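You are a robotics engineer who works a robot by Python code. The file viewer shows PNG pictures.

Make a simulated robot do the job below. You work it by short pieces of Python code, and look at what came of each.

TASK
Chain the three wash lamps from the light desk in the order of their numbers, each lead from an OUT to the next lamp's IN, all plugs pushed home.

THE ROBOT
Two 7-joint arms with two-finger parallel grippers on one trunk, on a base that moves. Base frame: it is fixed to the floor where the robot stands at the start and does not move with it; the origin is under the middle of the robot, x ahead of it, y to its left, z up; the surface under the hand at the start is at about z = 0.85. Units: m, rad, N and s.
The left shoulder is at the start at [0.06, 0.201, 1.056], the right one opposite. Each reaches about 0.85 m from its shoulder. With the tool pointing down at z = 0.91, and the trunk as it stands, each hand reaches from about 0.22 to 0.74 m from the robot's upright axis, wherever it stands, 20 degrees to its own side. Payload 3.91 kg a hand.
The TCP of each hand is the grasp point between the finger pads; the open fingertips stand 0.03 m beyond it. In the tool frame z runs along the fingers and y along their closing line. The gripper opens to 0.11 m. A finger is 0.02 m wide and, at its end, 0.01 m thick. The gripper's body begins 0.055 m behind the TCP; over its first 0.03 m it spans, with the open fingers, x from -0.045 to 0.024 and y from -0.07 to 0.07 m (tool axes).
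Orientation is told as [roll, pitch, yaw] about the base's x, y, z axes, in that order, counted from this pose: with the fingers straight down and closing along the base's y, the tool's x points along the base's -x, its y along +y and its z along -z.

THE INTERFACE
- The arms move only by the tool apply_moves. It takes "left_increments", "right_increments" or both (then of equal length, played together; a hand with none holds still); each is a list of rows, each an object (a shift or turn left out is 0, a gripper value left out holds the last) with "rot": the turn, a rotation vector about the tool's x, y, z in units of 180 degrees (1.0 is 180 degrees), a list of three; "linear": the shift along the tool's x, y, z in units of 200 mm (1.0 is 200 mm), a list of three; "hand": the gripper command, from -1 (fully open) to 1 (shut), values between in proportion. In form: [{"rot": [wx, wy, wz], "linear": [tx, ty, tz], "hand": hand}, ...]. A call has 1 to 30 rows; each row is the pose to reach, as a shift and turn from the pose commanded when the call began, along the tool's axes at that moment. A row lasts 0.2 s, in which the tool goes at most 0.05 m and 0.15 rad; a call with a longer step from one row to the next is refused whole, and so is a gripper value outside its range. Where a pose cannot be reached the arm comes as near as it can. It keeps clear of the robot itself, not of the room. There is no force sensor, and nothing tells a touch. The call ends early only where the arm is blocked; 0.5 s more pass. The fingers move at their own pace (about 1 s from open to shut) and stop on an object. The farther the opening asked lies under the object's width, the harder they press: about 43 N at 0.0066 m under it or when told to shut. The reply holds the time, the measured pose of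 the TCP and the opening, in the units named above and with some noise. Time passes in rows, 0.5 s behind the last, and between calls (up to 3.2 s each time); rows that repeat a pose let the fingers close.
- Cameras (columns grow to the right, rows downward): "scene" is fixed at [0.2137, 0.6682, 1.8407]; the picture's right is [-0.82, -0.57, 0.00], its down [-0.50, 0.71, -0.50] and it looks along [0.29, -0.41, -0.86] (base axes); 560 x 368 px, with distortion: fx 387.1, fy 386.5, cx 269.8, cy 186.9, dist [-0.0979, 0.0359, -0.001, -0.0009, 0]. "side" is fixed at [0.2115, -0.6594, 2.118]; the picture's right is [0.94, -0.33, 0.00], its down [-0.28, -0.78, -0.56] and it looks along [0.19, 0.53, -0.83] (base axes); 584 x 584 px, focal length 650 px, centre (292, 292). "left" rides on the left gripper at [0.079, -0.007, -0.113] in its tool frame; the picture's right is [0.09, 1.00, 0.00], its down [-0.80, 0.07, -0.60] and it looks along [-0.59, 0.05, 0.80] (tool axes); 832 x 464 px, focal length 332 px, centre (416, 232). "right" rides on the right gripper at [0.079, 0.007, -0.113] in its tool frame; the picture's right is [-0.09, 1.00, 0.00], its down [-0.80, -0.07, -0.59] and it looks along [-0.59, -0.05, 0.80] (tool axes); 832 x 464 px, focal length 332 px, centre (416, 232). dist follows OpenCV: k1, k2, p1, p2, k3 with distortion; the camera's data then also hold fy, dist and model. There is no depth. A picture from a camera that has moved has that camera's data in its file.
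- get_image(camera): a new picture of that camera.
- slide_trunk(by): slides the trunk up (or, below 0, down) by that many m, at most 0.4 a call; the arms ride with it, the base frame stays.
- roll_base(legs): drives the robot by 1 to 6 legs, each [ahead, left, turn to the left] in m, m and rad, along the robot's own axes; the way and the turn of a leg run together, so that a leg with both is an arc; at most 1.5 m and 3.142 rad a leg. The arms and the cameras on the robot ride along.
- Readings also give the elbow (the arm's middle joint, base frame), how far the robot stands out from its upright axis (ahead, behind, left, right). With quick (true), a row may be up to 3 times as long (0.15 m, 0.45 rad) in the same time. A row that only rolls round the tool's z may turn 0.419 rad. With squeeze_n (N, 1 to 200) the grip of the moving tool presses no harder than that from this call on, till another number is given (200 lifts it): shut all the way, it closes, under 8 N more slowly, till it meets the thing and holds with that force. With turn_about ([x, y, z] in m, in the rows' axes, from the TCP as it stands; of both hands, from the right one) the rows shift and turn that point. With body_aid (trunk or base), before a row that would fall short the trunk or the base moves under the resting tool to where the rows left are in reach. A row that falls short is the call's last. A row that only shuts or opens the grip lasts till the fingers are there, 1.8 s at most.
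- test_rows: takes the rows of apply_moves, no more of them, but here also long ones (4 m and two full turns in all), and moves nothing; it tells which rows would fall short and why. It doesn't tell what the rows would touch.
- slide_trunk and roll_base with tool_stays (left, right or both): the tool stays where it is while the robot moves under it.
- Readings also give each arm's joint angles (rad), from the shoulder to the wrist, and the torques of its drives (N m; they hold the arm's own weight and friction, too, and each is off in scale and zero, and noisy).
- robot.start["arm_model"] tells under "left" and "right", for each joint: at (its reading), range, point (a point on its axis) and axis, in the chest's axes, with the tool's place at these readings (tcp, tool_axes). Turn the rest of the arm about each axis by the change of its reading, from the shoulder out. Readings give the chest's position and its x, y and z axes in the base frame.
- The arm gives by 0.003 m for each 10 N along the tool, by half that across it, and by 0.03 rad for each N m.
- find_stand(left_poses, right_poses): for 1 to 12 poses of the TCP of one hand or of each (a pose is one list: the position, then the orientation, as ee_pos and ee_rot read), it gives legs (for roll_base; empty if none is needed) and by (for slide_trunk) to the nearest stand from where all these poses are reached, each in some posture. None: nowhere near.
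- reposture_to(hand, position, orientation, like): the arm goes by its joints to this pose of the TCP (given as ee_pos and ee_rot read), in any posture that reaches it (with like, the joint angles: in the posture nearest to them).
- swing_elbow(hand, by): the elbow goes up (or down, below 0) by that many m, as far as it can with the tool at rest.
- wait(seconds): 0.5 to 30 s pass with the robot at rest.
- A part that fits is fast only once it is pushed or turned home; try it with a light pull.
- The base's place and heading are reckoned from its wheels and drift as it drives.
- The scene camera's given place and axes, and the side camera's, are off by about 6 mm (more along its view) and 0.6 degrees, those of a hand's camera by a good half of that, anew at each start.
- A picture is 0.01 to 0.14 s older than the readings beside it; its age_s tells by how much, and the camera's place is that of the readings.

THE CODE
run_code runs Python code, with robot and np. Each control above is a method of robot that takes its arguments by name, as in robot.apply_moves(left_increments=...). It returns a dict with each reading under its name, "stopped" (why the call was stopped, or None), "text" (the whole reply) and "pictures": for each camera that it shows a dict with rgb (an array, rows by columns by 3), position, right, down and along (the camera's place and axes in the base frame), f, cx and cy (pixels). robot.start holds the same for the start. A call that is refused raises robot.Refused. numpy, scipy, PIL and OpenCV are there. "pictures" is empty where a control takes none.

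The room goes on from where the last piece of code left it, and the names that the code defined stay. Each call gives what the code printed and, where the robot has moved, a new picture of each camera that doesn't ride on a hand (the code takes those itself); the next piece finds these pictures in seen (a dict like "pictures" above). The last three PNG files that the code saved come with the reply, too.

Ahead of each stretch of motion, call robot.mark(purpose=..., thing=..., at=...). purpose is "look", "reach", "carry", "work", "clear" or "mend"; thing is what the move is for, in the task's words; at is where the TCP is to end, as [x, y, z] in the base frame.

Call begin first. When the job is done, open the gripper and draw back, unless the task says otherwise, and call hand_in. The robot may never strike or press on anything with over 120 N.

Request:
begin()

```text
The code runs in /workdir/runs/start0.
t: 0.0
left_ee_pos: [0.3953, 0.2048, 1.1452]
left_ee_rot: [0.0, 0.001, 0.001]
left_grip_width: 0.1099
left_joint angles: [-0.232, 0.122, 0.058, 1.634, -0.344, 1.494, 0.335]
left_joint torques: [-2.96, -6.77, 1.8, -5.61, -0.01, 0.03, 0.0]
left_elbow: [0.0992, 0.3046, 1.373]
right_ee_pos: [0.3655, -0.0956, 1.2318]
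right_ee_rot: [-0.001, 0.003, 0.0]
right_grip_width: 0.11
right_joint angles: [-0.569, 0.204, 0.099, 1.391, -0.298, 1.761, 0.642]
right_joint torques: [-3.33, -8.63, 2.03, -5.01, -0.06, 0.02, 0.0]
right_elbow: [0.1172, -0.2781, 1.3799]
trunk travel left (down, up): [-0.5, 0.09]
robot x, y, heading: [-0.0009, 0.0021, 0.0]
stands out: [0.443, 0.287, 0.379, 0.358]
chest position: [0.0016, -0.0003, 1.055]
chest axes: [[1.0, 0.0, -0.0013], [0.0, 1.0, -0.0002], [0.0013, 0.0002, 1.0]]
at 0 s; pictures: scene, side
```

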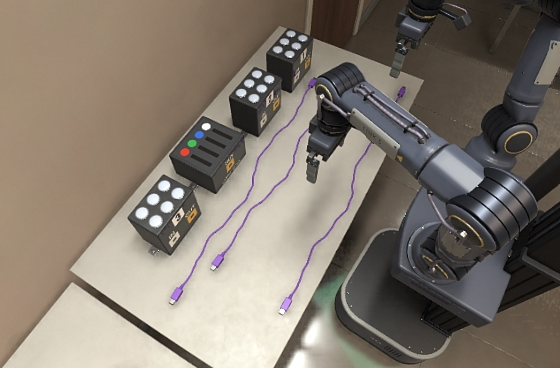

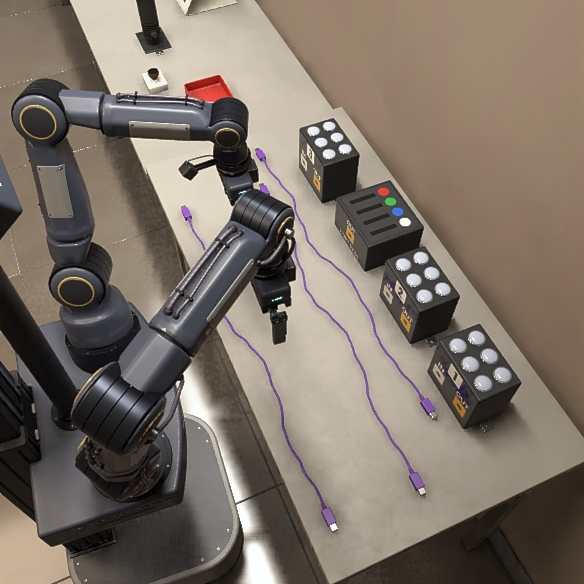

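```python
import numpy as np, cv2
from PIL import Image
print(robot.start.keys())
print(robot.start['arm_model'])
P={}
for c in ['scene','side','left','right']:
    r=robot.get_image(camera=c)
    P[c]=r['pictures'][c]
    print(c,{k:v for k,v in P[c].items() if k!='rgb'})
def save(img,name,scale=1,box=None):
    im=Image.fromarray(img)
    if box: im=im.crop(box)
    if scale!=1: im=im.resize((int(im.width*scale),int(im.height*scale)),Image.LANCZOS)
    im.save(name)
save(P['left']['rgb'],'l.png',1.5);save(P['right']['rgb'],'r.png',1.5)
save(P['side']['rgb'],'s.png',3,(240,100,584,560))
print(r['text'])
```

```text
dict_keys(['stopped', 'text', 't', 'left_ee_pos', 'left_ee_rot', 'left_grip_width', 'left_joint angles', 'left_joint torques', 'left_elbow', 'right_ee_pos', 'right_ee_rot', 'right_grip_width', 'right_joint angles', 'right_joint torques', 'right_elbow', 'trunk travel left (down, up)', 'robot x, y, heading', 'stands out', 'chest position', 'chest axes', 'pictures', 'arm_model'])
{'left': {'at': [-0.23195, 0.12182, 0.0576, 1.63363, -0.34296, 1.4947, 0.33441], 'range': [[-2.25147, 2.25147], [-1.46608, 2.05949], [-2.56563, 2.56563], [0.03491, 2.6529], [-2.86234, 2.86234], [-2.00713, 2.00713], [-3.00197, 3.00197]], 'point': [[0.0588, 0.146, -0.1509], [0.0586, 0.2012, 0.0003], [0.0705, 0.233, 0.0959], [0.0982, 0.3073, 0.3188], [0.1923, 0.2746, 0.3114], [0.3921, 0.2051, 0.2955], [0.3922, 0.2052, 0.2255]], 'axis': [[-0.0012, 0.3427, 0.9395], [0.2303, 0.9143, -0.3332], [-0.1171, -0.3139, -0.9422], [0.2855, 0.8981, -0.3347], [-0.942, 0.3273, 0.0747], [0.3282, 0.9446, 0.0008], [-0.0016, -0.0003, 1.0]], 'slides': [False, False, False, False, False, False, False], 'tcp': [0.3924, 0.2052, 0.0905], 'tool_axes': [[-1.0, 0.0001, -0.0016], [0.0001, 1.0, 0.0003], [0.0016, 0.0003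, -1.0]]}, 'right': {'at': [-0.56828, 0.20473, 0.09983, 1.3905, -0.29828, 1.76156, 0.64298], 'range': [[-2.25147, 2.25147], [-1.46608, 2.05949], [-2.56563, 2.56563], [0.03491, 2.6529], [-2.86234, 2.86234], [-2.00713, 2.00713], [-3.00197, 3.00197]], 'point': [[0.0588, -0.1464, -0.1509], [0.0586, -0.2016, 0.0003], [0.0759, -0.2253, 0.0973], [0.1161, -0.2805, 0.3239], [0.1945, -0.2217, 0.3429], [0.3612, -0.0968, 0.3835], [0.3613, -0.0967, 0.3135]], 'axis': [[0.0012, 0.3431, -0.9393], [-0.5386, 0.7916, 0.2885], [0.1701, -0.2332, 0.9575], [-0.6182, 0.7314, 0.2879], [0.7855, 0.5887, 0.1911], [-0.5997, 0.8002, -0.0005], [0.0015, 0.0005, -1.0]], 'slides': [False, False, False, False, False, False, False], 'tcp': [0.3615, -0.0967, 0.1785], 'tool_axes': [[-1.0, -0.0001, -0.0015], [-0.0001, 1.0, 0.0005], [0.0015, 0.0005, -1.0]]}}
scene {'position': array([0.2137, 0.6682, 1.8407]), 'right': array([-0.8197, -0.5728,  0.    ]), 'down': array([-0.4952,  0.7086, -0.5026]), 'along': array([ 0.2879, -0.412 , -0.8645]), 'f': 387.1, 'cx': 269.8, 'cy': 186.9, 'fy': 386.5, 'dist': array([-0.0979,  0.0359, -0.001 , -0.0009,  0.    ]), 'model': 'radial', 'age_s': 0.038}
side {'position': array([ 0.2115, -0.6594,  2.118 ]), 'right': array([ 0.9428, -0.3334,  0.    ]), 'down': array([-0.2763, -0.7811, -0.5599]), 'along': array([ 0.1867,  0.5279, -0.8285]), 'f': 650.3, 'cx': 292.0, 'cy': 292.0, 'age_s': 0.03}
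left {'position': array([0.3186, 0.1987, 1.2579]), 'right': array([-0.0872,  0.9962, -0.    ]), 'down': array([0.8014, 0.0702, 0.594 ]), 'along': array([ 0.5917,  0.0518, -0.8045]), 'f': 331.8, 'cx': 416.0, 'cy': 232.0, 'age_s': 0.018}
right {'position': array([ 0.2862, -0.0899,  1.3463]), 'right': array([0.0881, 0.9961, 0.0012]), 'down': array([ 0.8013, -0.0716,  0.5941]), 'along': array([ 0.5918, -0.0514, -0.8045]), 'f': 331.8, 'cx': 416.0, 'cy': 232.0, 'age_s': 0.031}
taken
at 0 s; pictures: l.png, r.png, s.png
```

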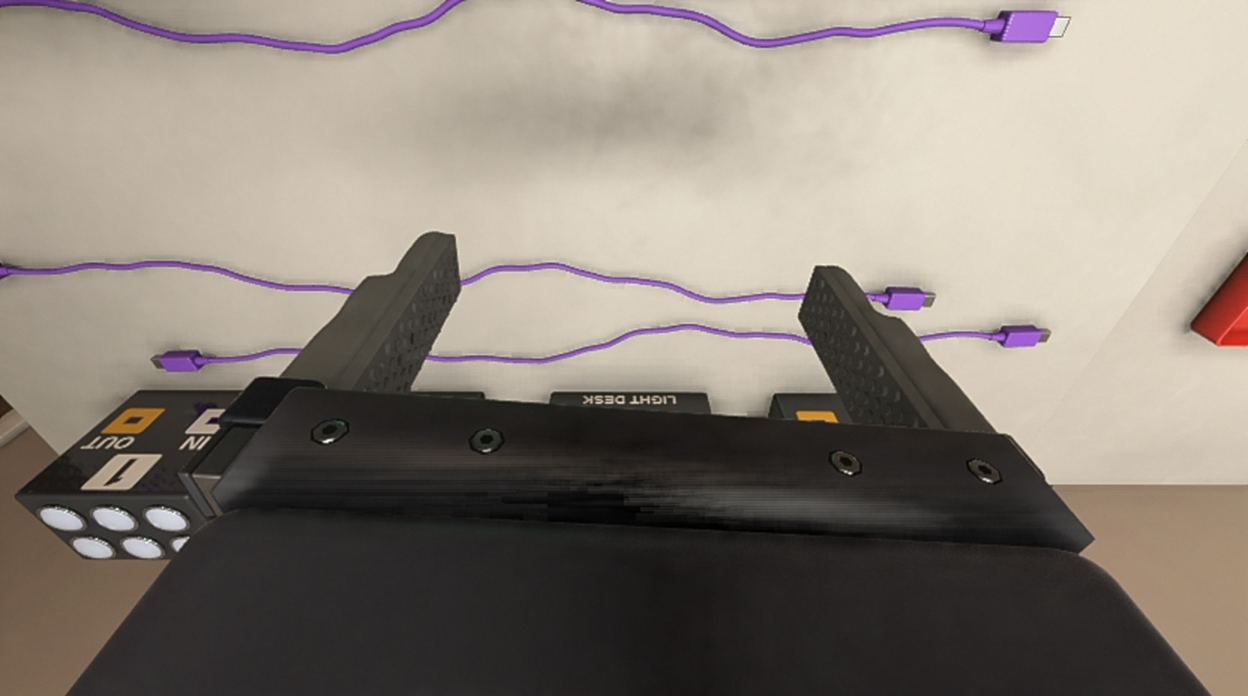

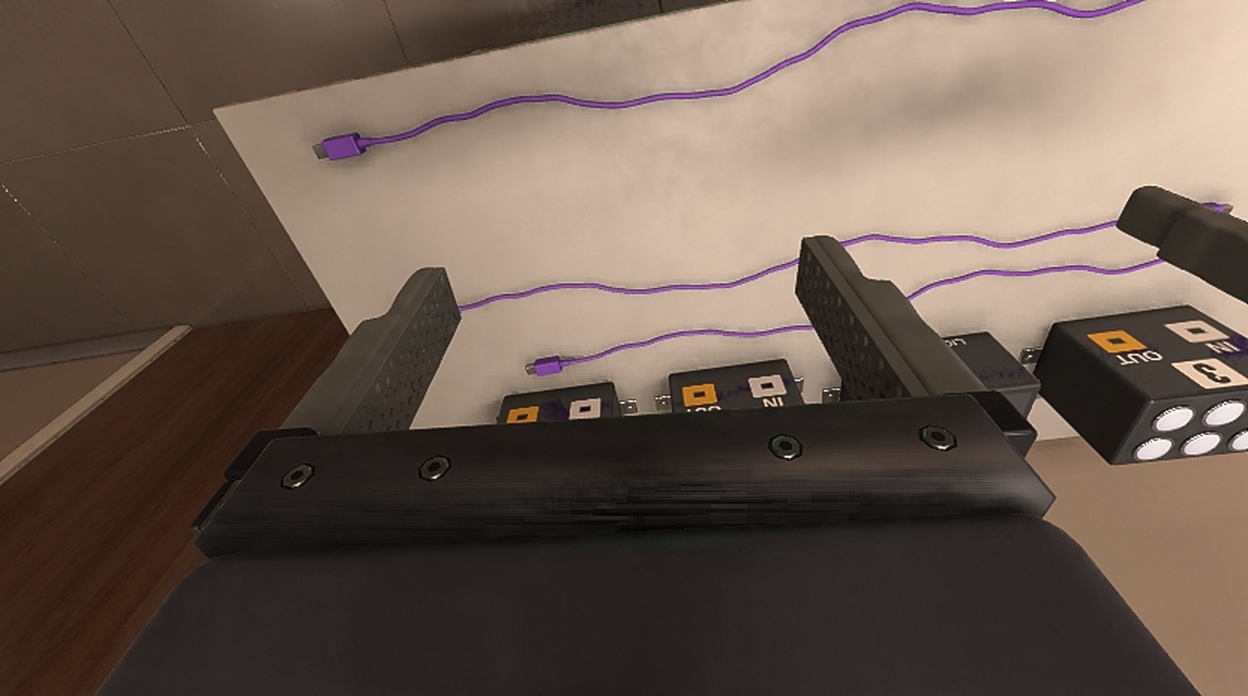

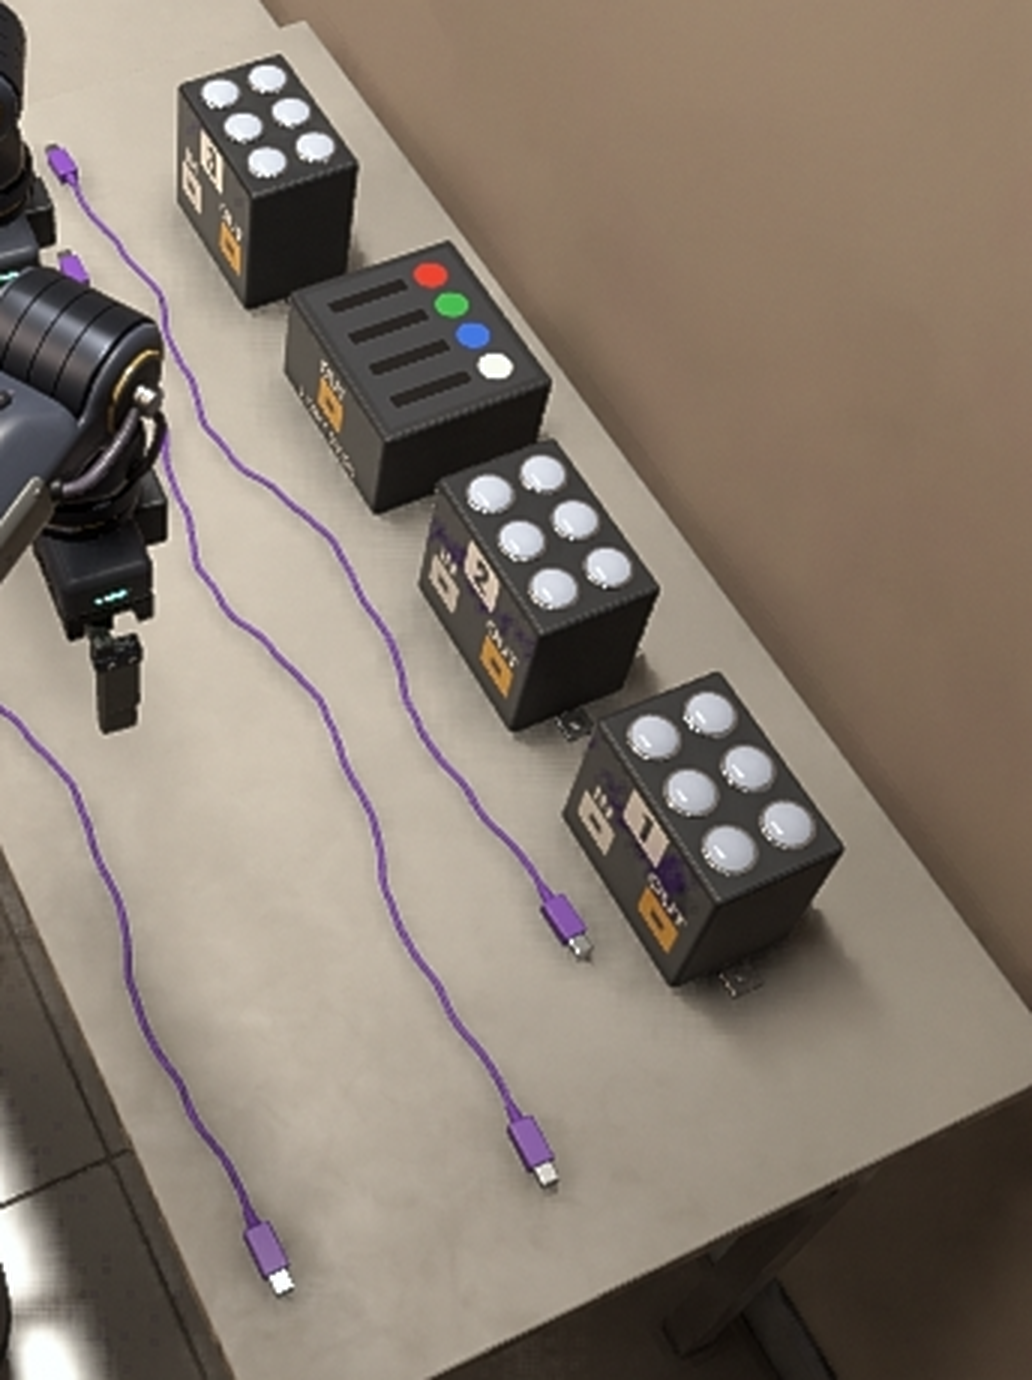

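```python
from scipy.spatial.transform import Rotation as Rot
def camR(p): return np.array([p['right'],p['down'],p['along']])
def ray(p,u,v):
    fx=p['f'];fy=p.get('fy',fx)
    if 'dist' in p:
        K=np.array([[fx,0,p['cx']],[0,fy,p['cy']],[0,0,1]])
        x,y=cv2.undistortPoints(np.array([[[u,v]]],float),K,np.array(p['dist']))[0,0]
    else:
        x=(u-p['cx'])/fx;y=(v-p['cy'])/fy
    d=camR(p).T@np.array([x,y,1.]);return np.array(p['position']),d/np.linalg.norm(d)
def proj(p,X):
    X=np.atleast_2d(X);c=(X-p['position'])@camR(p).T
    x=c[:,0]/c[:,2];y=c[:,1]/c[:,2]
    fx=p['f'];fy=p.get('fy',fx)
    if 'dist' in p:
        k1,k2,p1,p2,k3=p['dist'];r2=x*x+y*y;s=1+k1*r2+k2*r2*r2+k3*r2**3
        x,y=x*s+2*p1*x*y+p2*(r2+2*x*x),y*s+p1*(r2+2*y*y)+2*p2*x*y
    return np.c_[fx*x+p['cx'],fy*y+p['cy']].squeeze()
def onz(p,u,v,z):
    o,d=ray(p,u,v);return o+d*(z-o[2])/d[2]
def onx(p,u,v,x):
    o,d=ray(p,u,v);return o+d*(x-o[0])/d[0]
def tri(obs):
    A=np.zeros((3,3));b=np.zeros(3);rs=[]
    for p,u,v in obs:
        o,d=ray(p,u,v);M=np.eye(3)-np.outer(d,d);A+=M;b+=M@o;rs.append((o,M))
    X=np.linalg.solve(A,b);return X,[round(float(np.linalg.norm(M@(X-o))),4) for o,M in rs]
from PIL import ImageDraw
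def zoom(p,box,scale,name,grid=None,marks=None,gamma=1):
    img=p['rgb'] if isinstance(p,dict) else p
    if gamma!=1: img=(255*(img/255.)**gamma).astype(np.uint8)
    im=Image.fromarray(img).crop(box);im=im.resize((int(im.width*scale),int(im.height*scale)),Image.BICUBIC)
    d=ImageDraw.Draw(im)
    if grid:
        for x in range((box[0]//grid+1)*grid,box[2],grid):
            X=(x+.5-box[0])*scale;d.line([(X,0),(X,8)],fill=(255,255,0));d.text((X+2,8),str(x),fill=(255,255,0))
        for y in range((box[1]//grid+1)*grid,box[3],grid):
            Y=(y+.5-box[1])*scale;d.line([(0,Y),(8,Y)],fill=(255,255,0));d.text((10,Y-5),str(y),fill=(255,255,0))
    if marks is not None:
        for u,v in np.atleast_2d(marks):
            X=(u+.5-box[0])*scale;Y=(v+.5-box[1])*scale
            d.line([(X-5,Y),(X+5,Y)],fill=(0,255,0));d.line([(X,Y-5),(X,Y+5)],fill=(0,255,0))
    if name: im.save(name)
    return im
P0=dict(P)
zoom(P['scene'],(110,10,430,330),4,'a.png',20)
zoom(P['right'],(320,190,832,320),3,'b.png',20)
zoom(P['left'],(0,200,240,400),5,'c.png',20)
```

```text
at 0 s; pictures: a.png, b.png, c.png
```

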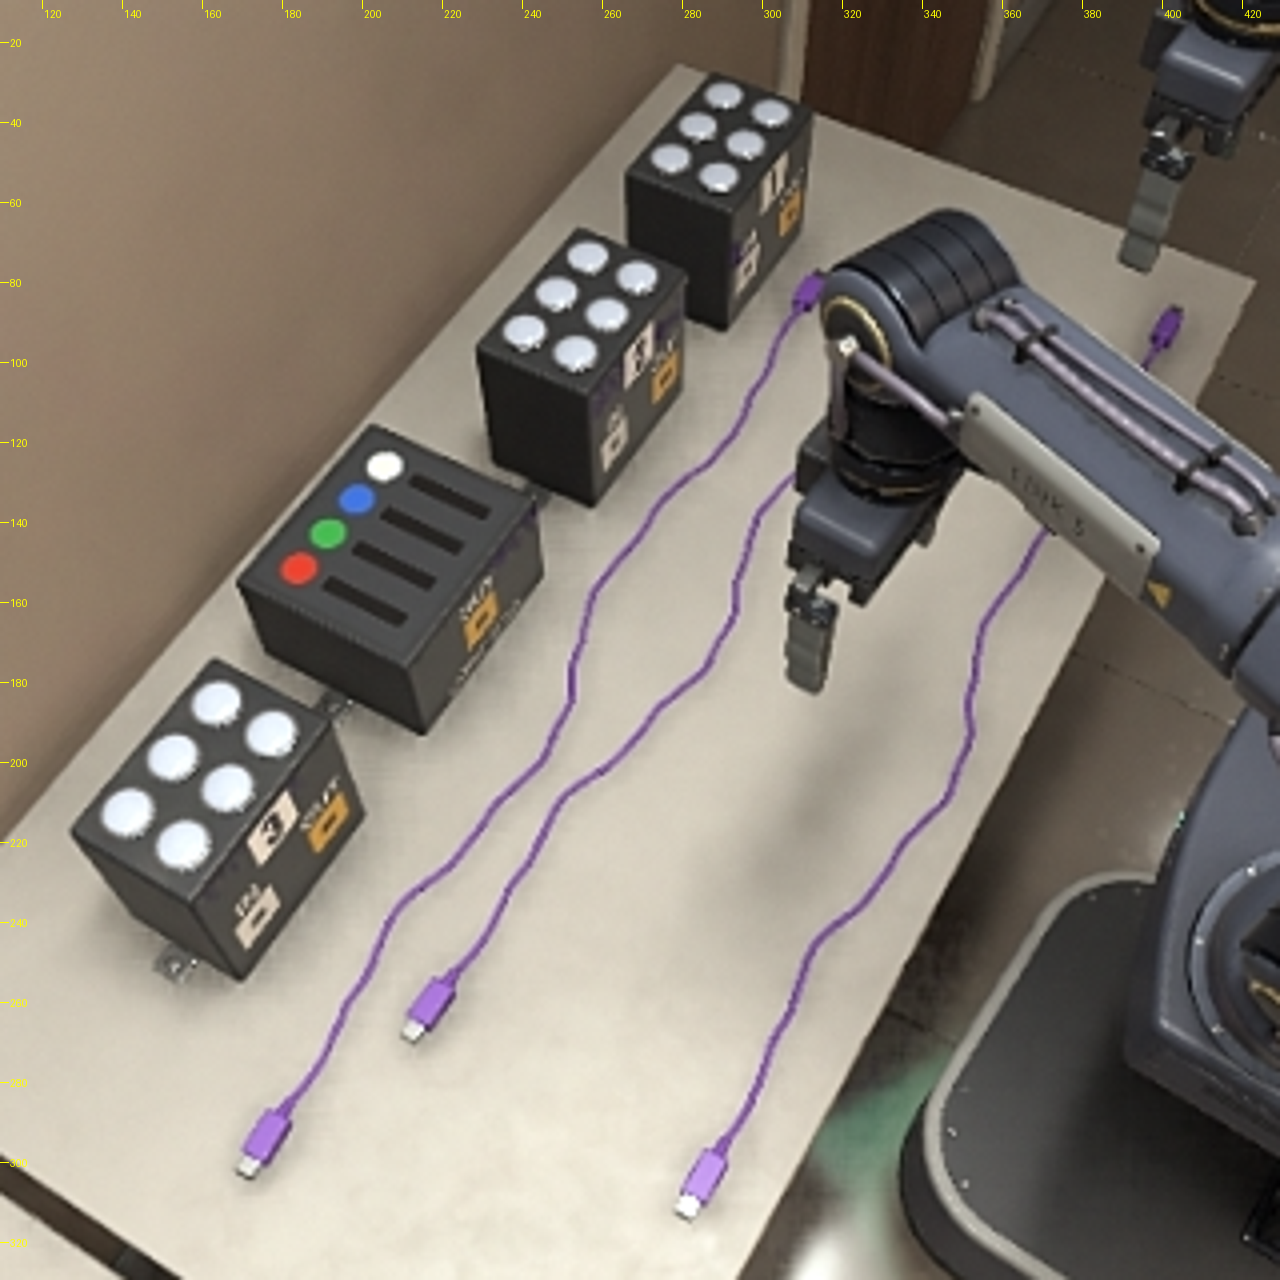

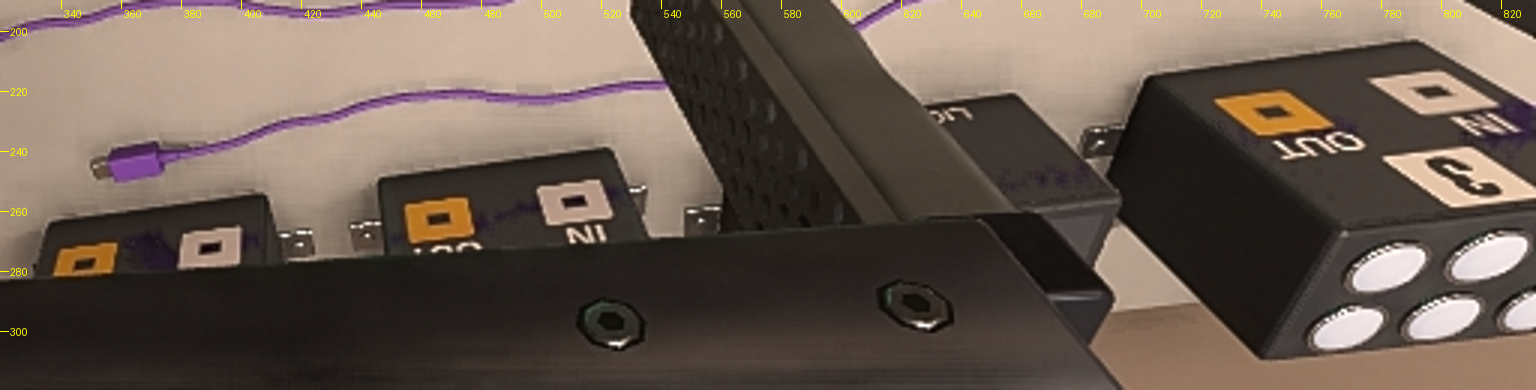

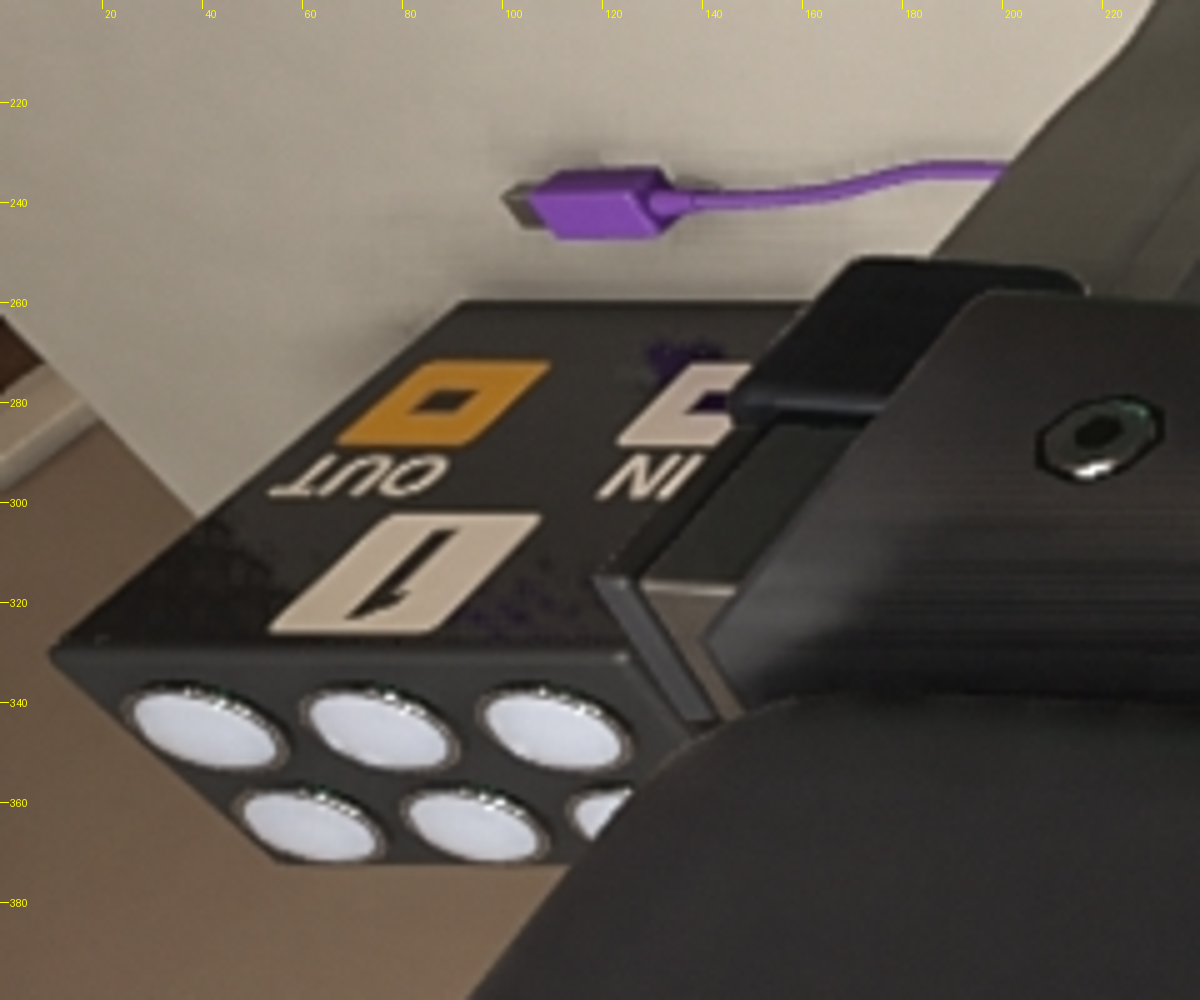

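```python
np.set_printoptions(precision=4,suppress=True,linewidth=160)
sc,sd,L,R=P0['scene'],P0['side'],P0['left'],P0['right']
def purple(img):
    h=cv2.cvtColor(img,cv2.COLOR_RGB2HSV)
    return ((h[...,0]>122)&(h[...,0]<155)&(h[...,1]>60)&(h[...,2]>70)).astype(np.uint8)
for n,p in P0.items():
    m=purple(p['rgb']);k=5 if n in('scene','side') else 7
    m=cv2.morphologyEx(m,cv2.MORPH_OPEN,cv2.getStructuringElement(cv2.MORPH_ELLIPSE,(k,k)))
    N,lab,st,ce=cv2.connectedComponentsWithStats(m)
    for i in range(1,N):
        print(n,ce[i].round(1),st[i,4],onz(p,ce[i][0]+.5,ce[i][1]+.5,0.856))
print('sockets')
S={'1out':[(sc,307.3,63),(sd,459.3,407.5),(L,88.5,280.3),(R,348.5,278)],
'1in':[(sc,296.3,76.7),(sd,438.7,374.5),(R,390,272.7)],
'2out':[(sc,276,103.7),(sd,405.3,321.7),(R,466,263)],
'2in':[(sc,263.5,120.7),(sd,388.3,294.7),(R,511,257.3)],
'dout':[(sc,230.5,165),(sd,350,234.7)],
'3out':[(sc,191.7,215.7),(sd,316.5,182.7),(R,744.5,227.5)],
'3in':[(sc,174.3,239),(sd,304,162),(R,798,221)]}
for k,o in S.items(): print(k,*tri(o))
```

```text
scene [312.1  82. ] 44 [ 0.662  -0.2365  0.856 ]
scene [401.5  91.5] 34 [ 0.3824 -0.3816  0.856 ]
scene [218.  259.9] 88 [0.5238 0.463  0.856 ]
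scene [176.6 293.4] 94 [0.5543 0.5955 0.856 ]
scene [286.4 302.6] 89 [0.3112 0.4529 0.856 ]
side [260.4 154.5] 79 [0.5663 0.5987 0.856 ]
side [263.9 189.4] 60 [0.5353 0.4733 0.856 ]
side [186.1 213.2] 81 [0.3229 0.4615 0.856 ]
side [427.  404.8] 139 [ 0.6679 -0.2202  0.856 ]
side [416.1 479.7] 153 [ 0.5776 -0.3562  0.856 ]
side [327.8 514.9] 159 [ 0.39   -0.3615  0.856 ]
left [22.7  1.7] 187 [ 0.3648 -0.1901  0.856 ]
left [291.1   8.1] 173 [0.3469 0.0755 0.856 ]
left [399.3   2.1] 71 [0.3325 0.1837 0.856 ]
left [441.   7.] 33 [0.3328 0.2256 0.856 ]
left [677.9  16.9] 935 [0.3201 0.4672 0.856 ]
left [257.  21.] 124 [0.3611 0.0392 0.856 ]
left [238.  28.] 65 [0.3691 0.0185 0.856 ]
left [  2.6 181. ] 39 [ 0.5783 -0.3396  0.856 ]
left [601.4 199. ] 389 [0.5349 0.4796 0.856 ]
left [678.6 223.9] 372 [0.5664 0.6114 0.856 ]
left [120.4 240.8] 350 [ 0.6714 -0.2258  0.856 ]
right [689.5   1.8] 62 [0.3305 0.2413 0.856 ]
right [754.   1.] 20 [0.3366 0.3192 0.856 ]
right [228.4  97.8] 331 [ 0.3891 -0.3642  0.856 ]
right [365.1 244.2] 169 [ 0.6682 -0.2187  0.856 ]
sockets
1out [ 0.7086 -0.2584  0.9025] [0.006, 0.0037, 0.0032, 0.0059]
1in [ 0.7007 -0.1794  0.9043] [0.0039, 0.0037, 0.0059]
2out [ 0.6884 -0.0403  0.9051] [0.0032, 0.0044, 0.0049]
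2in [0.6824 0.0383 0.9037] [0.0038, 0.0054, 0.005]
dout [0.6677 0.2247 0.9007] [0.0046, 0.0046]
3out [0.6514 0.4153 0.9025] [0.0037, 0.0064, 0.0048]
3in [0.645  0.4937 0.9035] [0.0045, 0.0073, 0.0049]
at 0 s; pictures: none, as the robot has not moved
```

```python
ims={}
for c in ['left','right']:
    ims[c]=[]
    for i in range(5):
        r=robot.get_image(camera=c);p=r['pictures'][c];ims[c].append(p)
        print(c,p['position'],p['along'],p['right'])
print({k:v for k,v in r.items() if k!='pictures'})
def avg(ps):
    q=dict(ps[0]);q['rgb']=np.mean([p['rgb'].astype(float) for p in ps],0).round().astype(np.uint8)
    for k in('position','right','down','along'): q[k]=np.mean([p[k] for p in ps],0)
    return q
L=avg(ims['left']);R=avg(ims['right'])
zoom(L,(630,0,730,50),12,'a.png',10)
zoom(L,(570,180,720,245),8,'b.png',10)
zoom(R,(195,75,275,120),12,'c.png',10)
R0=np.diag([-1.,1,-1])
def RPY(rpy): return Rot.from_euler('xyz',rpy).as_matrix()@R0
def toRPY(M): return Rot.from_matrix(M@R0.T).as_euler('xyz')
th=np.radians(25)
def pose(p,yaw,pitch=th): return list(map(float,p))+[0,-float(pitch),float(np.radians(yaw))]
lp=[pose([.566,.585,.885],95),pose([.535,.46,.885],95),pose([.32,.45,.885],95),pose([.635,.222,.93],5),pose([.65,.036,.93],5),pose([.612,.49,.93],5)]
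rp=[pose([.668,-.205,.885],-85),pose([.578,-.34,.885],-85),pose([.39,-.35,.885],-85),pose([.668,-.182,.93],5),pose([.676,-.261,.93],5),pose([.655,-.043,.93],5)]
print(robot.find_stand(left_poses=lp,right_poses=rp))
```

```text
left [0.3186 0.1987 1.2579] [ 0.5917  0.0518 -0.8045] [-0.0872  0.9962 -0.    ]
left [0.3186 0.1987 1.2579] [ 0.5917  0.0518 -0.8045] [-0.0872  0.9962 -0.    ]
left [0.3186 0.1987 1.2579] [ 0.5917  0.0518 -0.8045] [-0.0872  0.9962 -0.    ]
left [0.3186 0.1987 1.2579] [ 0.5917  0.0518 -0.8045] [-0.0872  0.9962 -0.    ]
left [0.3186 0.1987 1.2579] [ 0.5917  0.0518 -0.8045] [-0.0872  0.9962 -0.    ]
right [ 0.2862 -0.0899  1.3463] [ 0.5918 -0.0514 -0.8045] [0.0881 0.9961 0.0012]
right [ 0.2862 -0.0899  1.3463] [ 0.5918 -0.0514 -0.8045] [0.0881 0.9961 0.0012]
right [ 0.2862 -0.0899  1.3463] [ 0.5918 -0.0514 -0.8045] [0.0881 0.9961 0.0012]
right [ 0.2862 -0.0899  1.3463] [ 0.5918 -0.0514 -0.8045] [0.0881 0.9961 0.0012]
right [ 0.2862 -0.0899  1.3463] [ 0.5918 -0.0514 -0.8045] [0.0881 0.9961 0.0012]
{'stopped': None, 'text': 'taken', 'taken': ''}
{'stopped': None, 'text': 'legs: [[0.075, 0.075, 0.0]]\nby: 0.0', 'legs': [[0.075, 0.075, 0.0]], 'by': 0.0, 'pictures': {}}
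at 0 s; pictures: scene, side, a.png, b.png, c.png
```

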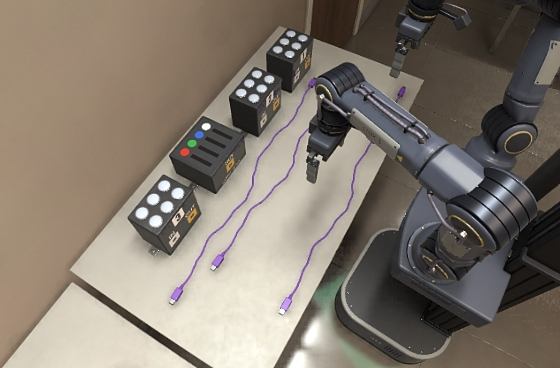

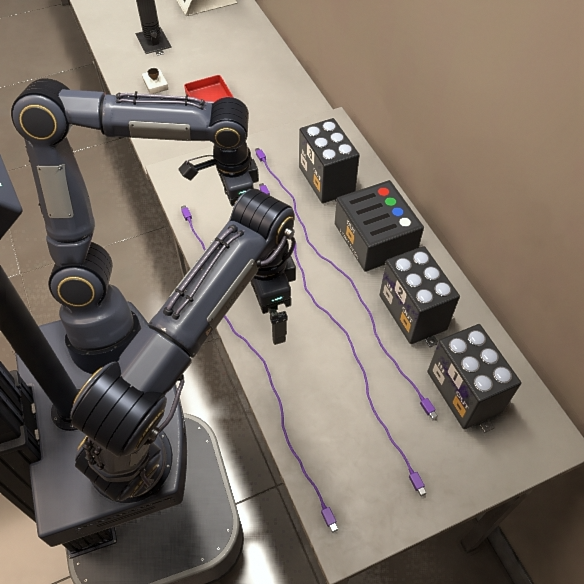

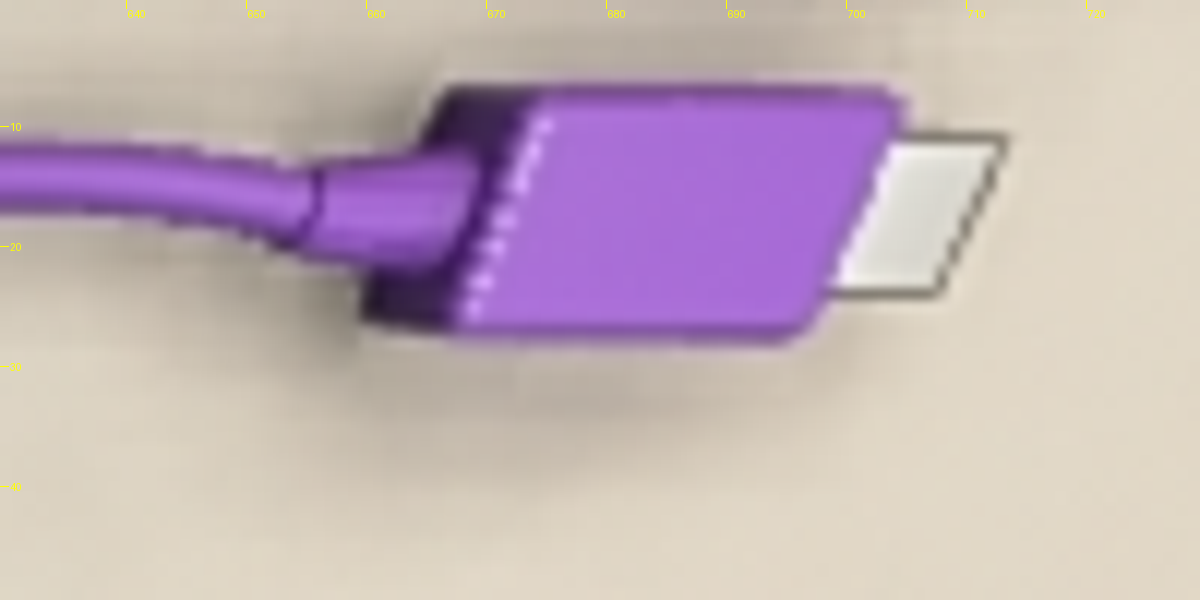

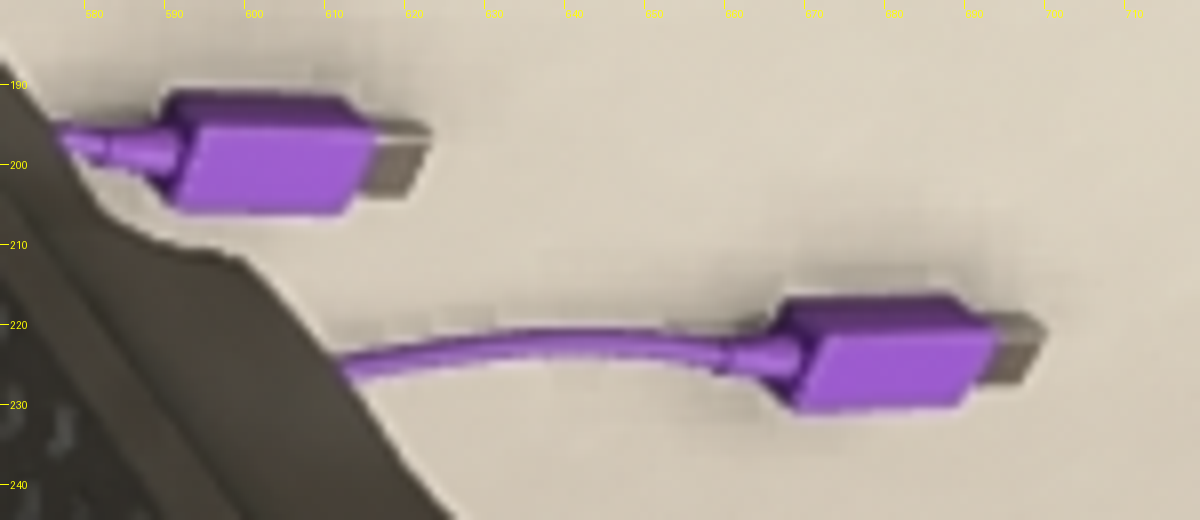

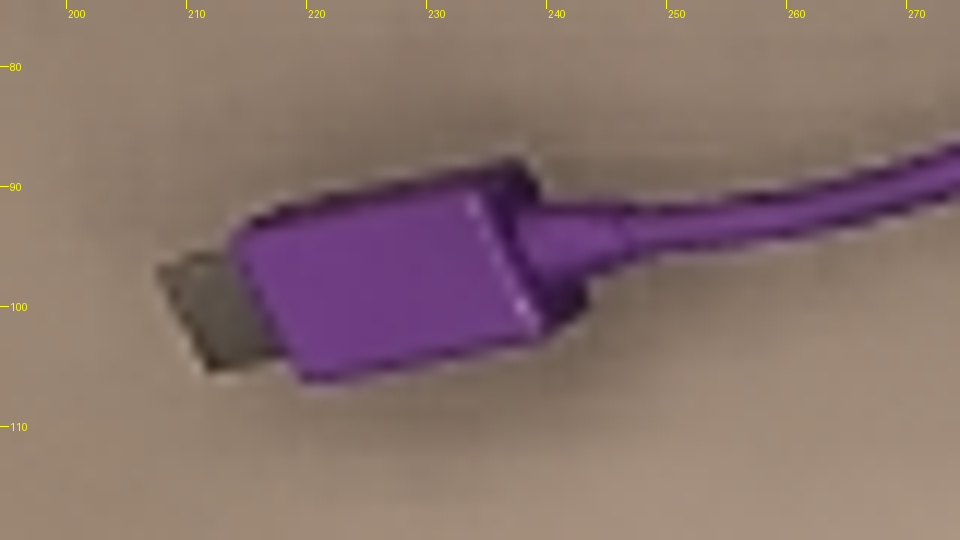

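```python
print('table edge',[onz(sc,u,v,.85) for u,v in[(423,81),(293,330),(279,26)]],[onz(sd,u,v,.85) for u,v in[(335,583),(583,464),(150,172)]])
print('edge R',[onz(R,u/1.5,v/1.5,.85) for u,v in[(214,110),(740,0)]])
print('base front', [onz(sc,u,v,.25) for u,v in[(342,290),(378,233)]],[onz(sd,u,v,.25) for u,v in[(241,530),(215,430)]])
AM=robot.start['arm_model']
def fk(side,q):
    m=AM[side];Rm=np.eye(3);t=np.zeros(3);pts=[]
    for i in range(7):
        a=np.array(m['axis'][i]);a/=np.linalg.norm(a);p=np.array(m['point'][i])
        pts.append(Rm@p+t)
        Ri=Rot.from_rotvec(a*(q[i]-m['at'][i])).as_matrix()
        t=Rm@(p-Ri@p)+t;Rm=Rm@Ri
    return Rm@np.array(m['tcp'])+t,Rm@np.array(m['tool_axes']).T,np.array(pts)
from scipy.optimize import least_squares
def ik(side,pos,M,chest,q0=None):
    m=AM[side];rg=np.array(m['range']);q0=np.array(m['at']) if q0 is None else q0
    def f(q):
        p,Rm,_=fk(side,q)
        return np.r_[(p+chest-pos)*100,Rot.from_matrix(Rm@M.T).as_rotvec()*30,(q-q0)*.02]
    s=least_squares(f,q0,bounds=(rg[:,0]+.03,rg[:,1]-.03))
    return s.x,np.linalg.norm(s.fun[:3])/100
for ch in [(0,0,1.055),(0,.1,1.055),(0,.1,.98),(.075,.085,1.055),(.1,.1,1.055)]:
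    print(ch)
    for side,ps in(('left',lp),('right',rp)):
        for p in ps:
            q,e=ik(side,np.array(p[:3]),RPY(p[3:]),np.array(ch))
            print('  ',side,p[:2],q.round(2),round(e,4))
zoom(sd,(0,250,340,584),3,'a.png',20,gamma=.7)
zoom(sc,(260,150,560,368),3,'b.png',20,gamma=.7)
```

```text
table edge [array([ 0.3433, -0.4844,  0.85  ]), array([0.2625, 0.4983, 0.85  ]), array([ 0.9389, -0.434 ,  0.85  ])] [array([ 0.3589, -0.4757,  0.85  ]), array([ 0.9068, -0.4359,  0.85  ]), array([0.2671, 0.643 , 0.85  ])]
edge R [array([ 0.3482, -0.4715,  0.85  ]), array([0.3074, 0.004 , 0.85  ])]
base front [array([0.2131, 0.1451, 0.25  ]), array([ 0.2082, -0.1715,  0.25  ])] [array([ 0.2325, -0.1746,  0.25  ]), array([0.2439, 0.1325, 0.25  ])]
(0, 0, 1.055)
   left [0.566, 0.585] [ 0.33  1.01 -0.42  0.83 -0.41  1.01  1.33] 0.0
   left [0.535, 0.46] [-0.02  0.88 -0.59  1.32 -0.42  0.84  1.59] 0.0
   left [0.32, 0.45] [-0.44  0.71 -1.22  2.13 -0.06  0.29  1.19] 0.0
   left [0.635, 0.222] [-0.08  0.78 -0.1   1.42 -0.56  0.57  0.45] 0.0
   left [0.65, 0.036] [-0.42  1.01 -0.13  1.2  -0.59  0.73  0.78] 0.0
   left [0.612, 0.49] [ 0.55  0.75  0.12  1.13 -0.3   0.71 -0.3 ] 0.0
   right [0.668, -0.205] [-0.25  1.27 -0.35  0.73 -0.47  1.28  1.77] 0.0
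   right [0.578, -0.34] [-0.21  0.95 -0.52  1.31 -0.48  0.89  1.68] 0.0
   right [0.39, -0.35] [-0.64  0.78 -1.05  2.08 -0.27  0.4   1.54] 0.0
   right [0.668, -0.182] [-0.05  0.87  0.02  1.25 -0.55  0.65  0.28] 0.0
   right [0.676, -0.261] [ 0.12  0.86  0.08  1.19 -0.49  0.68  0.07] 0.0
   right [0.655, -0.043] [-0.33  0.99 -0.03  1.21 -0.61  0.7   0.57] 0.0
(0, 0.1, 1.055)
   left [0.566, 0.585] [ 0.08  0.94 -0.52  1.12 -0.42  0.94  1.53] 0.0
   left [0.535, 0.46] [-0.25  0.9  -0.62  1.44 -0.41  0.86  1.78] 0.0
   left [0.32, 0.45] [-0.78  0.84 -1.25  2.27  0.05  0.34  1.37] 0.0
   left [0.635, 0.222] [-0.29  0.87 -0.15  1.38 -0.6   0.62  0.67] 0.0
   left [0.65, 0.036] [-0.55  1.18 -0.12  0.96 -0.57  0.87  0.87] 0.0
   left [0.612, 0.49] [ 0.33  0.68  0.03  1.36 -0.41  0.59 -0.02] 0.0
   right [0.668, -0.205] [-0.11  1.19 -0.37  0.77 -0.48  1.18  1.64] 0.0
   right [0.578, -0.34] [-0.    0.92 -0.5   1.21 -0.47  0.86  1.49] 0.0
   right [0.39, -0.35] [-0.31  0.68 -0.98  1.96 -0.37  0.37  1.37] 0.0
   right [0.668, -0.182] [ 0.17  0.83  0.09  1.22 -0.48  0.67  0.03] 0.0
   right [0.676, -0.261] [ 0.32  0.86  0.14  1.07 -0.4   0.75 -0.19] 0.0
   right [0.655, -0.043] [-0.14  0.87 -0.    1.31 -0.59  0.63  0.39] 0.0
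(0, 0.1, 0.98)
   left [0.566, 0.585] [ 0.06  0.82 -0.47  1.07 -0.46  1.09  1.49] 0.0
   left [0.535, 0.46] [-0.25  0.74 -0.53  1.4  -0.51  1.05  1.77] 0.0
   left [0.32, 0.45] [-0.14  0.17 -0.27  2.22 -0.96  0.96  2.2 ] 0.0
   left [0.635, 0.222] [-0.3   0.76 -0.07  1.31 -0.58  0.8   0.61] 0.0
   left [0.65, 0.036] [-0.57  1.1  -0.08  0.87 -0.55  1.04  0.8 ] 0.0
   left [0.612, 0.49] [ 0.27  0.58  0.02  1.29 -0.35  0.77 -0.06] 0.0
   right [0.668, -0.205] [-0.14  1.1  -0.34  0.72 -0.5   1.33  1.58] 0.0
   right [0.578, -0.34] [-0.03  0.79 -0.45  1.17 -0.5   1.02  1.44] 0.0
   right [0.39, -0.35] [-0.11  0.32 -0.57  1.92 -0.82  0.75  1.65] 0.0
   right [0.668, -0.182] [ 0.11  0.74  0.08  1.14 -0.41  0.84 -0.02] 0.0
   right [0.676, -0.261] [ 0.26  0.78  0.12  0.98 -0.34  0.91 -0.22] 0.0
   right [0.655, -0.043] [-0.17  0.77  0.02  1.23 -0.53  0.81  0.33] 0.0
(0.075, 0.085, 1.055)
   left [0.566, 0.585] [ 0.01  0.8  -0.65  1.44 -0.41  0.73  1.5 ] 0.0
   left [0.535, 0.46] [-0.38  0.81 -0.81  1.74 -0.36  0.66  1.73] 0.0
   left [0.32, 0.45] [ 0.08  0.26 -0.28  2.49 -1.4   0.69  2.58] 0.0
   left [0.635, 0.222] [-0.39  0.7  -0.25  1.72 -0.68  0.47  0.8 ] 0.0
   left [0.65, 0.036] [-0.66  0.99 -0.18  1.36 -0.63  0.71  1.05] 0.0
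   left [0.612, 0.49] [ 0.41  0.51  0.02  1.65 -0.39  0.46 -0.09] 0.0
   right [0.668, -0.205] [-0.27  1.   -0.49  1.25 -0.47  0.96  1.75] 0.0
   right [0.578, -0.34] [-0.15  0.79 -0.65  1.58 -0.49  0.66  1.56] 0.0
   right [0.39, -0.35] [-0.05  0.38 -0.63  2.22 -1.24  0.46  2.09] 0.0
   right [0.668, -0.182] [ 0.13  0.64  0.03  1.58 -0.54  0.5   0.15] 0.0
   right [0.676, -0.261] [ 0.34  0.65  0.11  1.46 -0.44  0.57 -0.11] 0.0
   right [0.655, -0.043] [-0.25  0.72 -0.09  1.64 -0.68  0.49  0.59] 0.0
(0.1, 0.1, 1.055)
   left [0.566, 0.585] [-0.07  0.77 -0.73  1.57 -0.4   0.66  1.52] 0.0
   left [0.535, 0.46] [-0.49  0.81 -0.9   1.85 -0.3   0.61  1.72] 0.0
   left [0.32, 0.45] [ 0.1   0.22 -0.23  2.58 -1.46  0.71  2.69] 0.0
   left [0.635, 0.222] [-0.48  0.67 -0.29  1.8  -0.71  0.44  0.9 ] 0.0
   left [0.65, 0.036] [-0.72  0.98 -0.19  1.43 -0.64  0.7   1.12] 0.0
   left [0.612, 0.49] [ 0.38  0.45 -0.01  1.76 -0.41  0.41 -0.04] 0.0
   right [0.668, -0.205] [-0.29  0.94 -0.53  1.38 -0.47  0.88  1.75] 0.0
   right [0.578, -0.34] [-0.16  0.75 -0.7   1.66 -0.49  0.6   1.52] 0.0
   right [0.39, -0.35] [ 0.11  0.31 -0.54  2.26 -1.37  0.46  2.12] 0.0
   right [0.668, -0.182] [ 0.16  0.58  0.03  1.67 -0.53  0.46  0.12] 0.0
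   right [0.676, -0.261] [ 0.39  0.59  0.12  1.54 -0.41  0.53 -0.16] 0.0
   right [0.655, -0.043] [-0.26  0.65 -0.12  1.75 -0.7   0.44  0.6 ] 0.0
at 0 s; pictures: a.png, b.png
```

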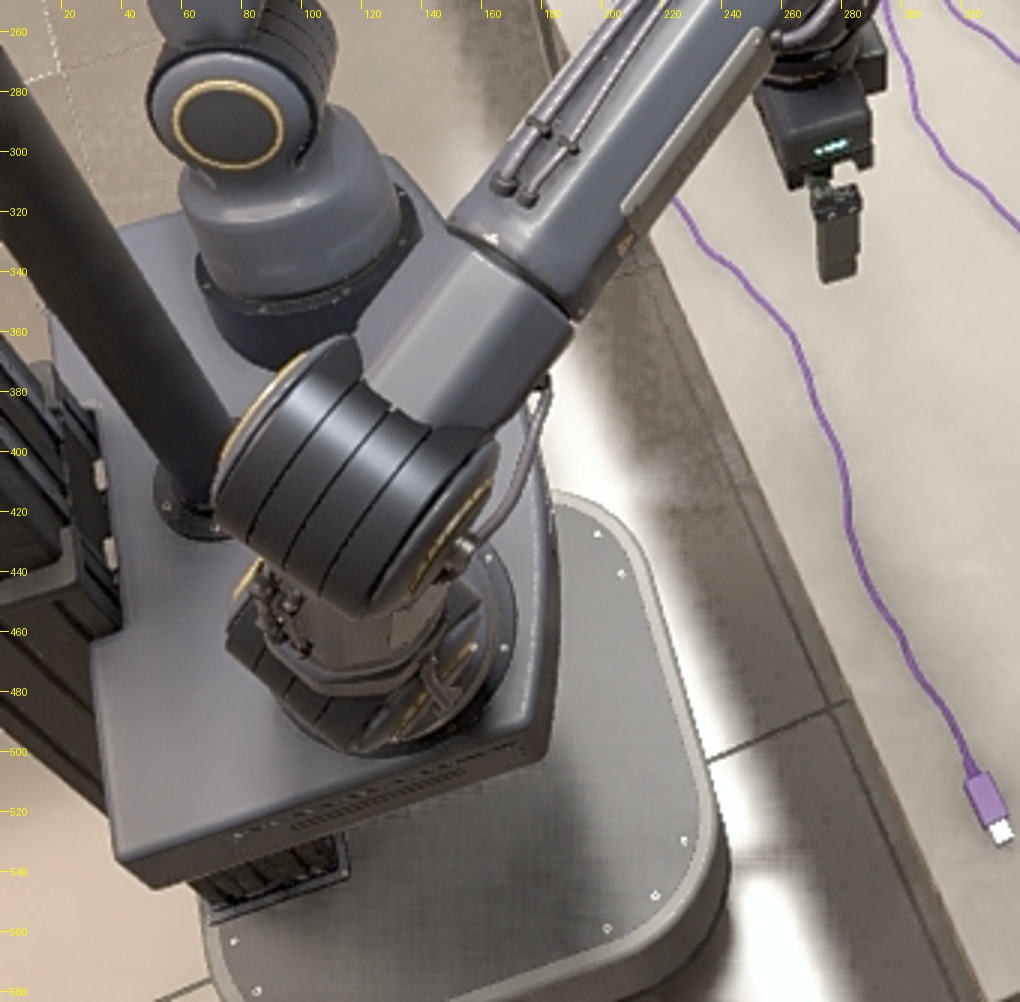

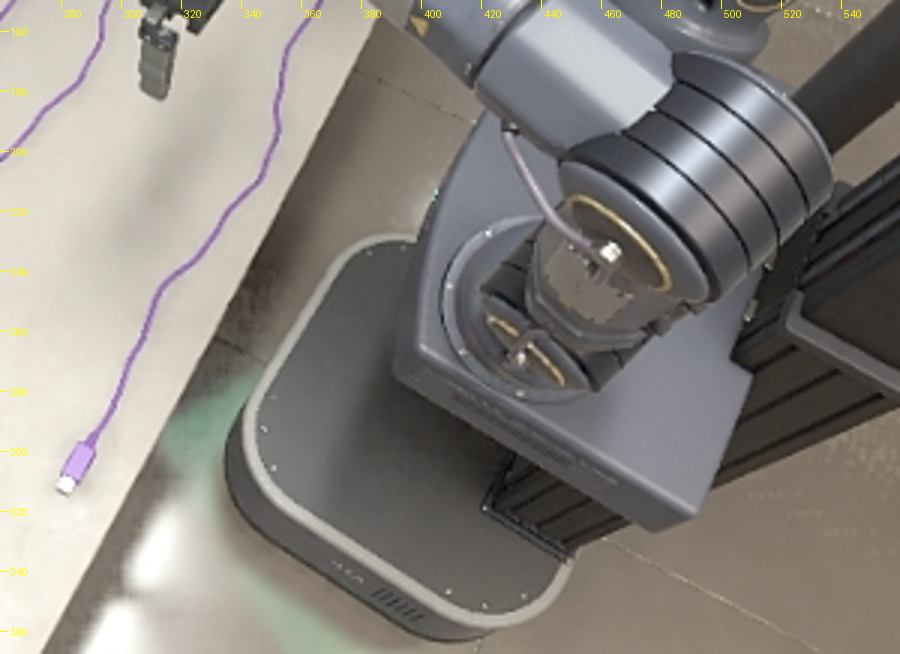

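```python
def mount(side):
    s=1 if side=='left' else -1
    return np.array([0.079,-0.007*s,-0.113])
# nominal camera axes in the tool frame, from the start pictures
CL=(R0.T@camR(L).T).T
CR=CL*np.array([[-1,1,-1],[1,-1,1],[1,-1,1]])
print(CL,CR)
def toolcam(side):
    C=CL if side=='left' else CR
    return dict(position=mount(side),right=C[0],down=C[1],along=C[2],f=331.8,cx=416.,cy=232.)
tips=np.array([[x,y,z] for y in(-.055,.055) for x in(.01,-.01) for z in(.03,0)])
for side,p,n in(('left',L,'a.png'),('right',R,'b.png')):
    uv=proj(toolcam(side),tips);print(uv)
    a=zoom(p,(240,140,340,260),6,None,10,uv-.5,gamma=.6);b=zoom(p,(510,140,610,260),6,None,10,uv-.5,gamma=.6)
    Image.fromarray(np.hstack([np.array(a),np.array(b)])).save(n)
print('cable A right part')
for u,v in[(352,245.5),(364,244.5),(375,242.5),(400,236),(420,229.5),(445,224.5),(470,221.5),(500,223),(540,218.5)]: print(onz(R,u,v,.853))
for u,v in[(101,241),(120,241),(137,240.5),(160,239.5),(185,234.5),(200,234.5)]: print('L',onz(L,u,v,.853))
print('lamp1 base',onz(L,92,260,.85),onz(L,161,260,.85),onz(R,336,264,.85),onz(R,409,254.5,.85),'lamp2',onz(R,446,249.5,.85),onz(R,524,239.5,.85))
print('lamp1 top',tri([(L,10,330.5),(sd,480,400.5)]),tri([(L,124.5,331.5),(sd,440,339)]))
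print('B cable',[onz(R,u/1.5,v/1.5,.852) for u,v in[(465,307),(520,295),(580,286),(640,291),(740,281),(795,263)]])
```

```text
[[ 0.0872  0.9962  0.    ]
 [-0.8014  0.0702 -0.594 ]
 [-0.5917  0.0518  0.8045]] [[-0.0872  0.9962 -0.    ]
 [-0.8014 -0.0702 -0.594 ]
 [-0.5917 -0.0518  0.8045]]
[[299.5458 160.5822]
 [277.8001 192.9925]
 [304.3846 197.8858]
 [285.2907 233.959 ]
 [532.2734 179.2461]
 [553.0686 213.6259]
 [520.8372 214.0139]
 [538.0754 251.3386]]
[[299.7266 179.2461]
 [278.9314 213.6259]
 [311.1628 214.0139]
 [293.9246 251.3386]
 [532.4542 160.5822]
 [554.1999 192.9925]
 [527.6154 197.8858]
 [546.7093 233.959 ]]
cable A right part
[ 0.6701 -0.2457  0.853 ]
[ 0.6697 -0.2225  0.853 ]
[ 0.6668 -0.2009  0.853 ]
[ 0.6557 -0.1519  0.853 ]
[ 0.644  -0.1136  0.853 ]
[ 0.6369 -0.0674  0.853 ]
[ 0.6343 -0.0222  0.853 ]
[0.6424 0.032  0.853 ]
[0.6389 0.1029 0.853 ]
L [ 0.6762 -0.2594  0.853 ]
L [ 0.6736 -0.2301  0.853 ]
L [ 0.6703 -0.2035  0.853 ]
L [ 0.6652 -0.1674  0.853 ]
L [ 0.6518 -0.1258  0.853 ]
L [ 0.6499 -0.103   0.853 ]
lamp1 base [ 0.7211 -0.2961  0.85  ] [ 0.7113 -0.1841  0.85  ] [ 0.7163 -0.2881  0.85  ] [ 0.7046 -0.1401  0.85  ] lamp2 [ 0.6984 -0.0675  0.85  ] [0.687  0.0803 0.85  ]
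lamp1 top (array([ 0.7176, -0.2905,  0.9897]), [0.0005, 0.0005]) (array([ 0.7073, -0.1452,  0.9893]), [0.0006, 0.0006])
B cable [array([ 0.5743, -0.3005,  0.852 ]), array([ 0.5641, -0.2334,  0.852 ]), array([ 0.5586, -0.1633,  0.852 ]), array([ 0.5711, -0.0962,  0.852 ]), array([0.5682, 0.0165, 0.852 ]), array([0.5511, 0.0755, 0.852 ])]
at 0 s; pictures: a.png, b.png
```

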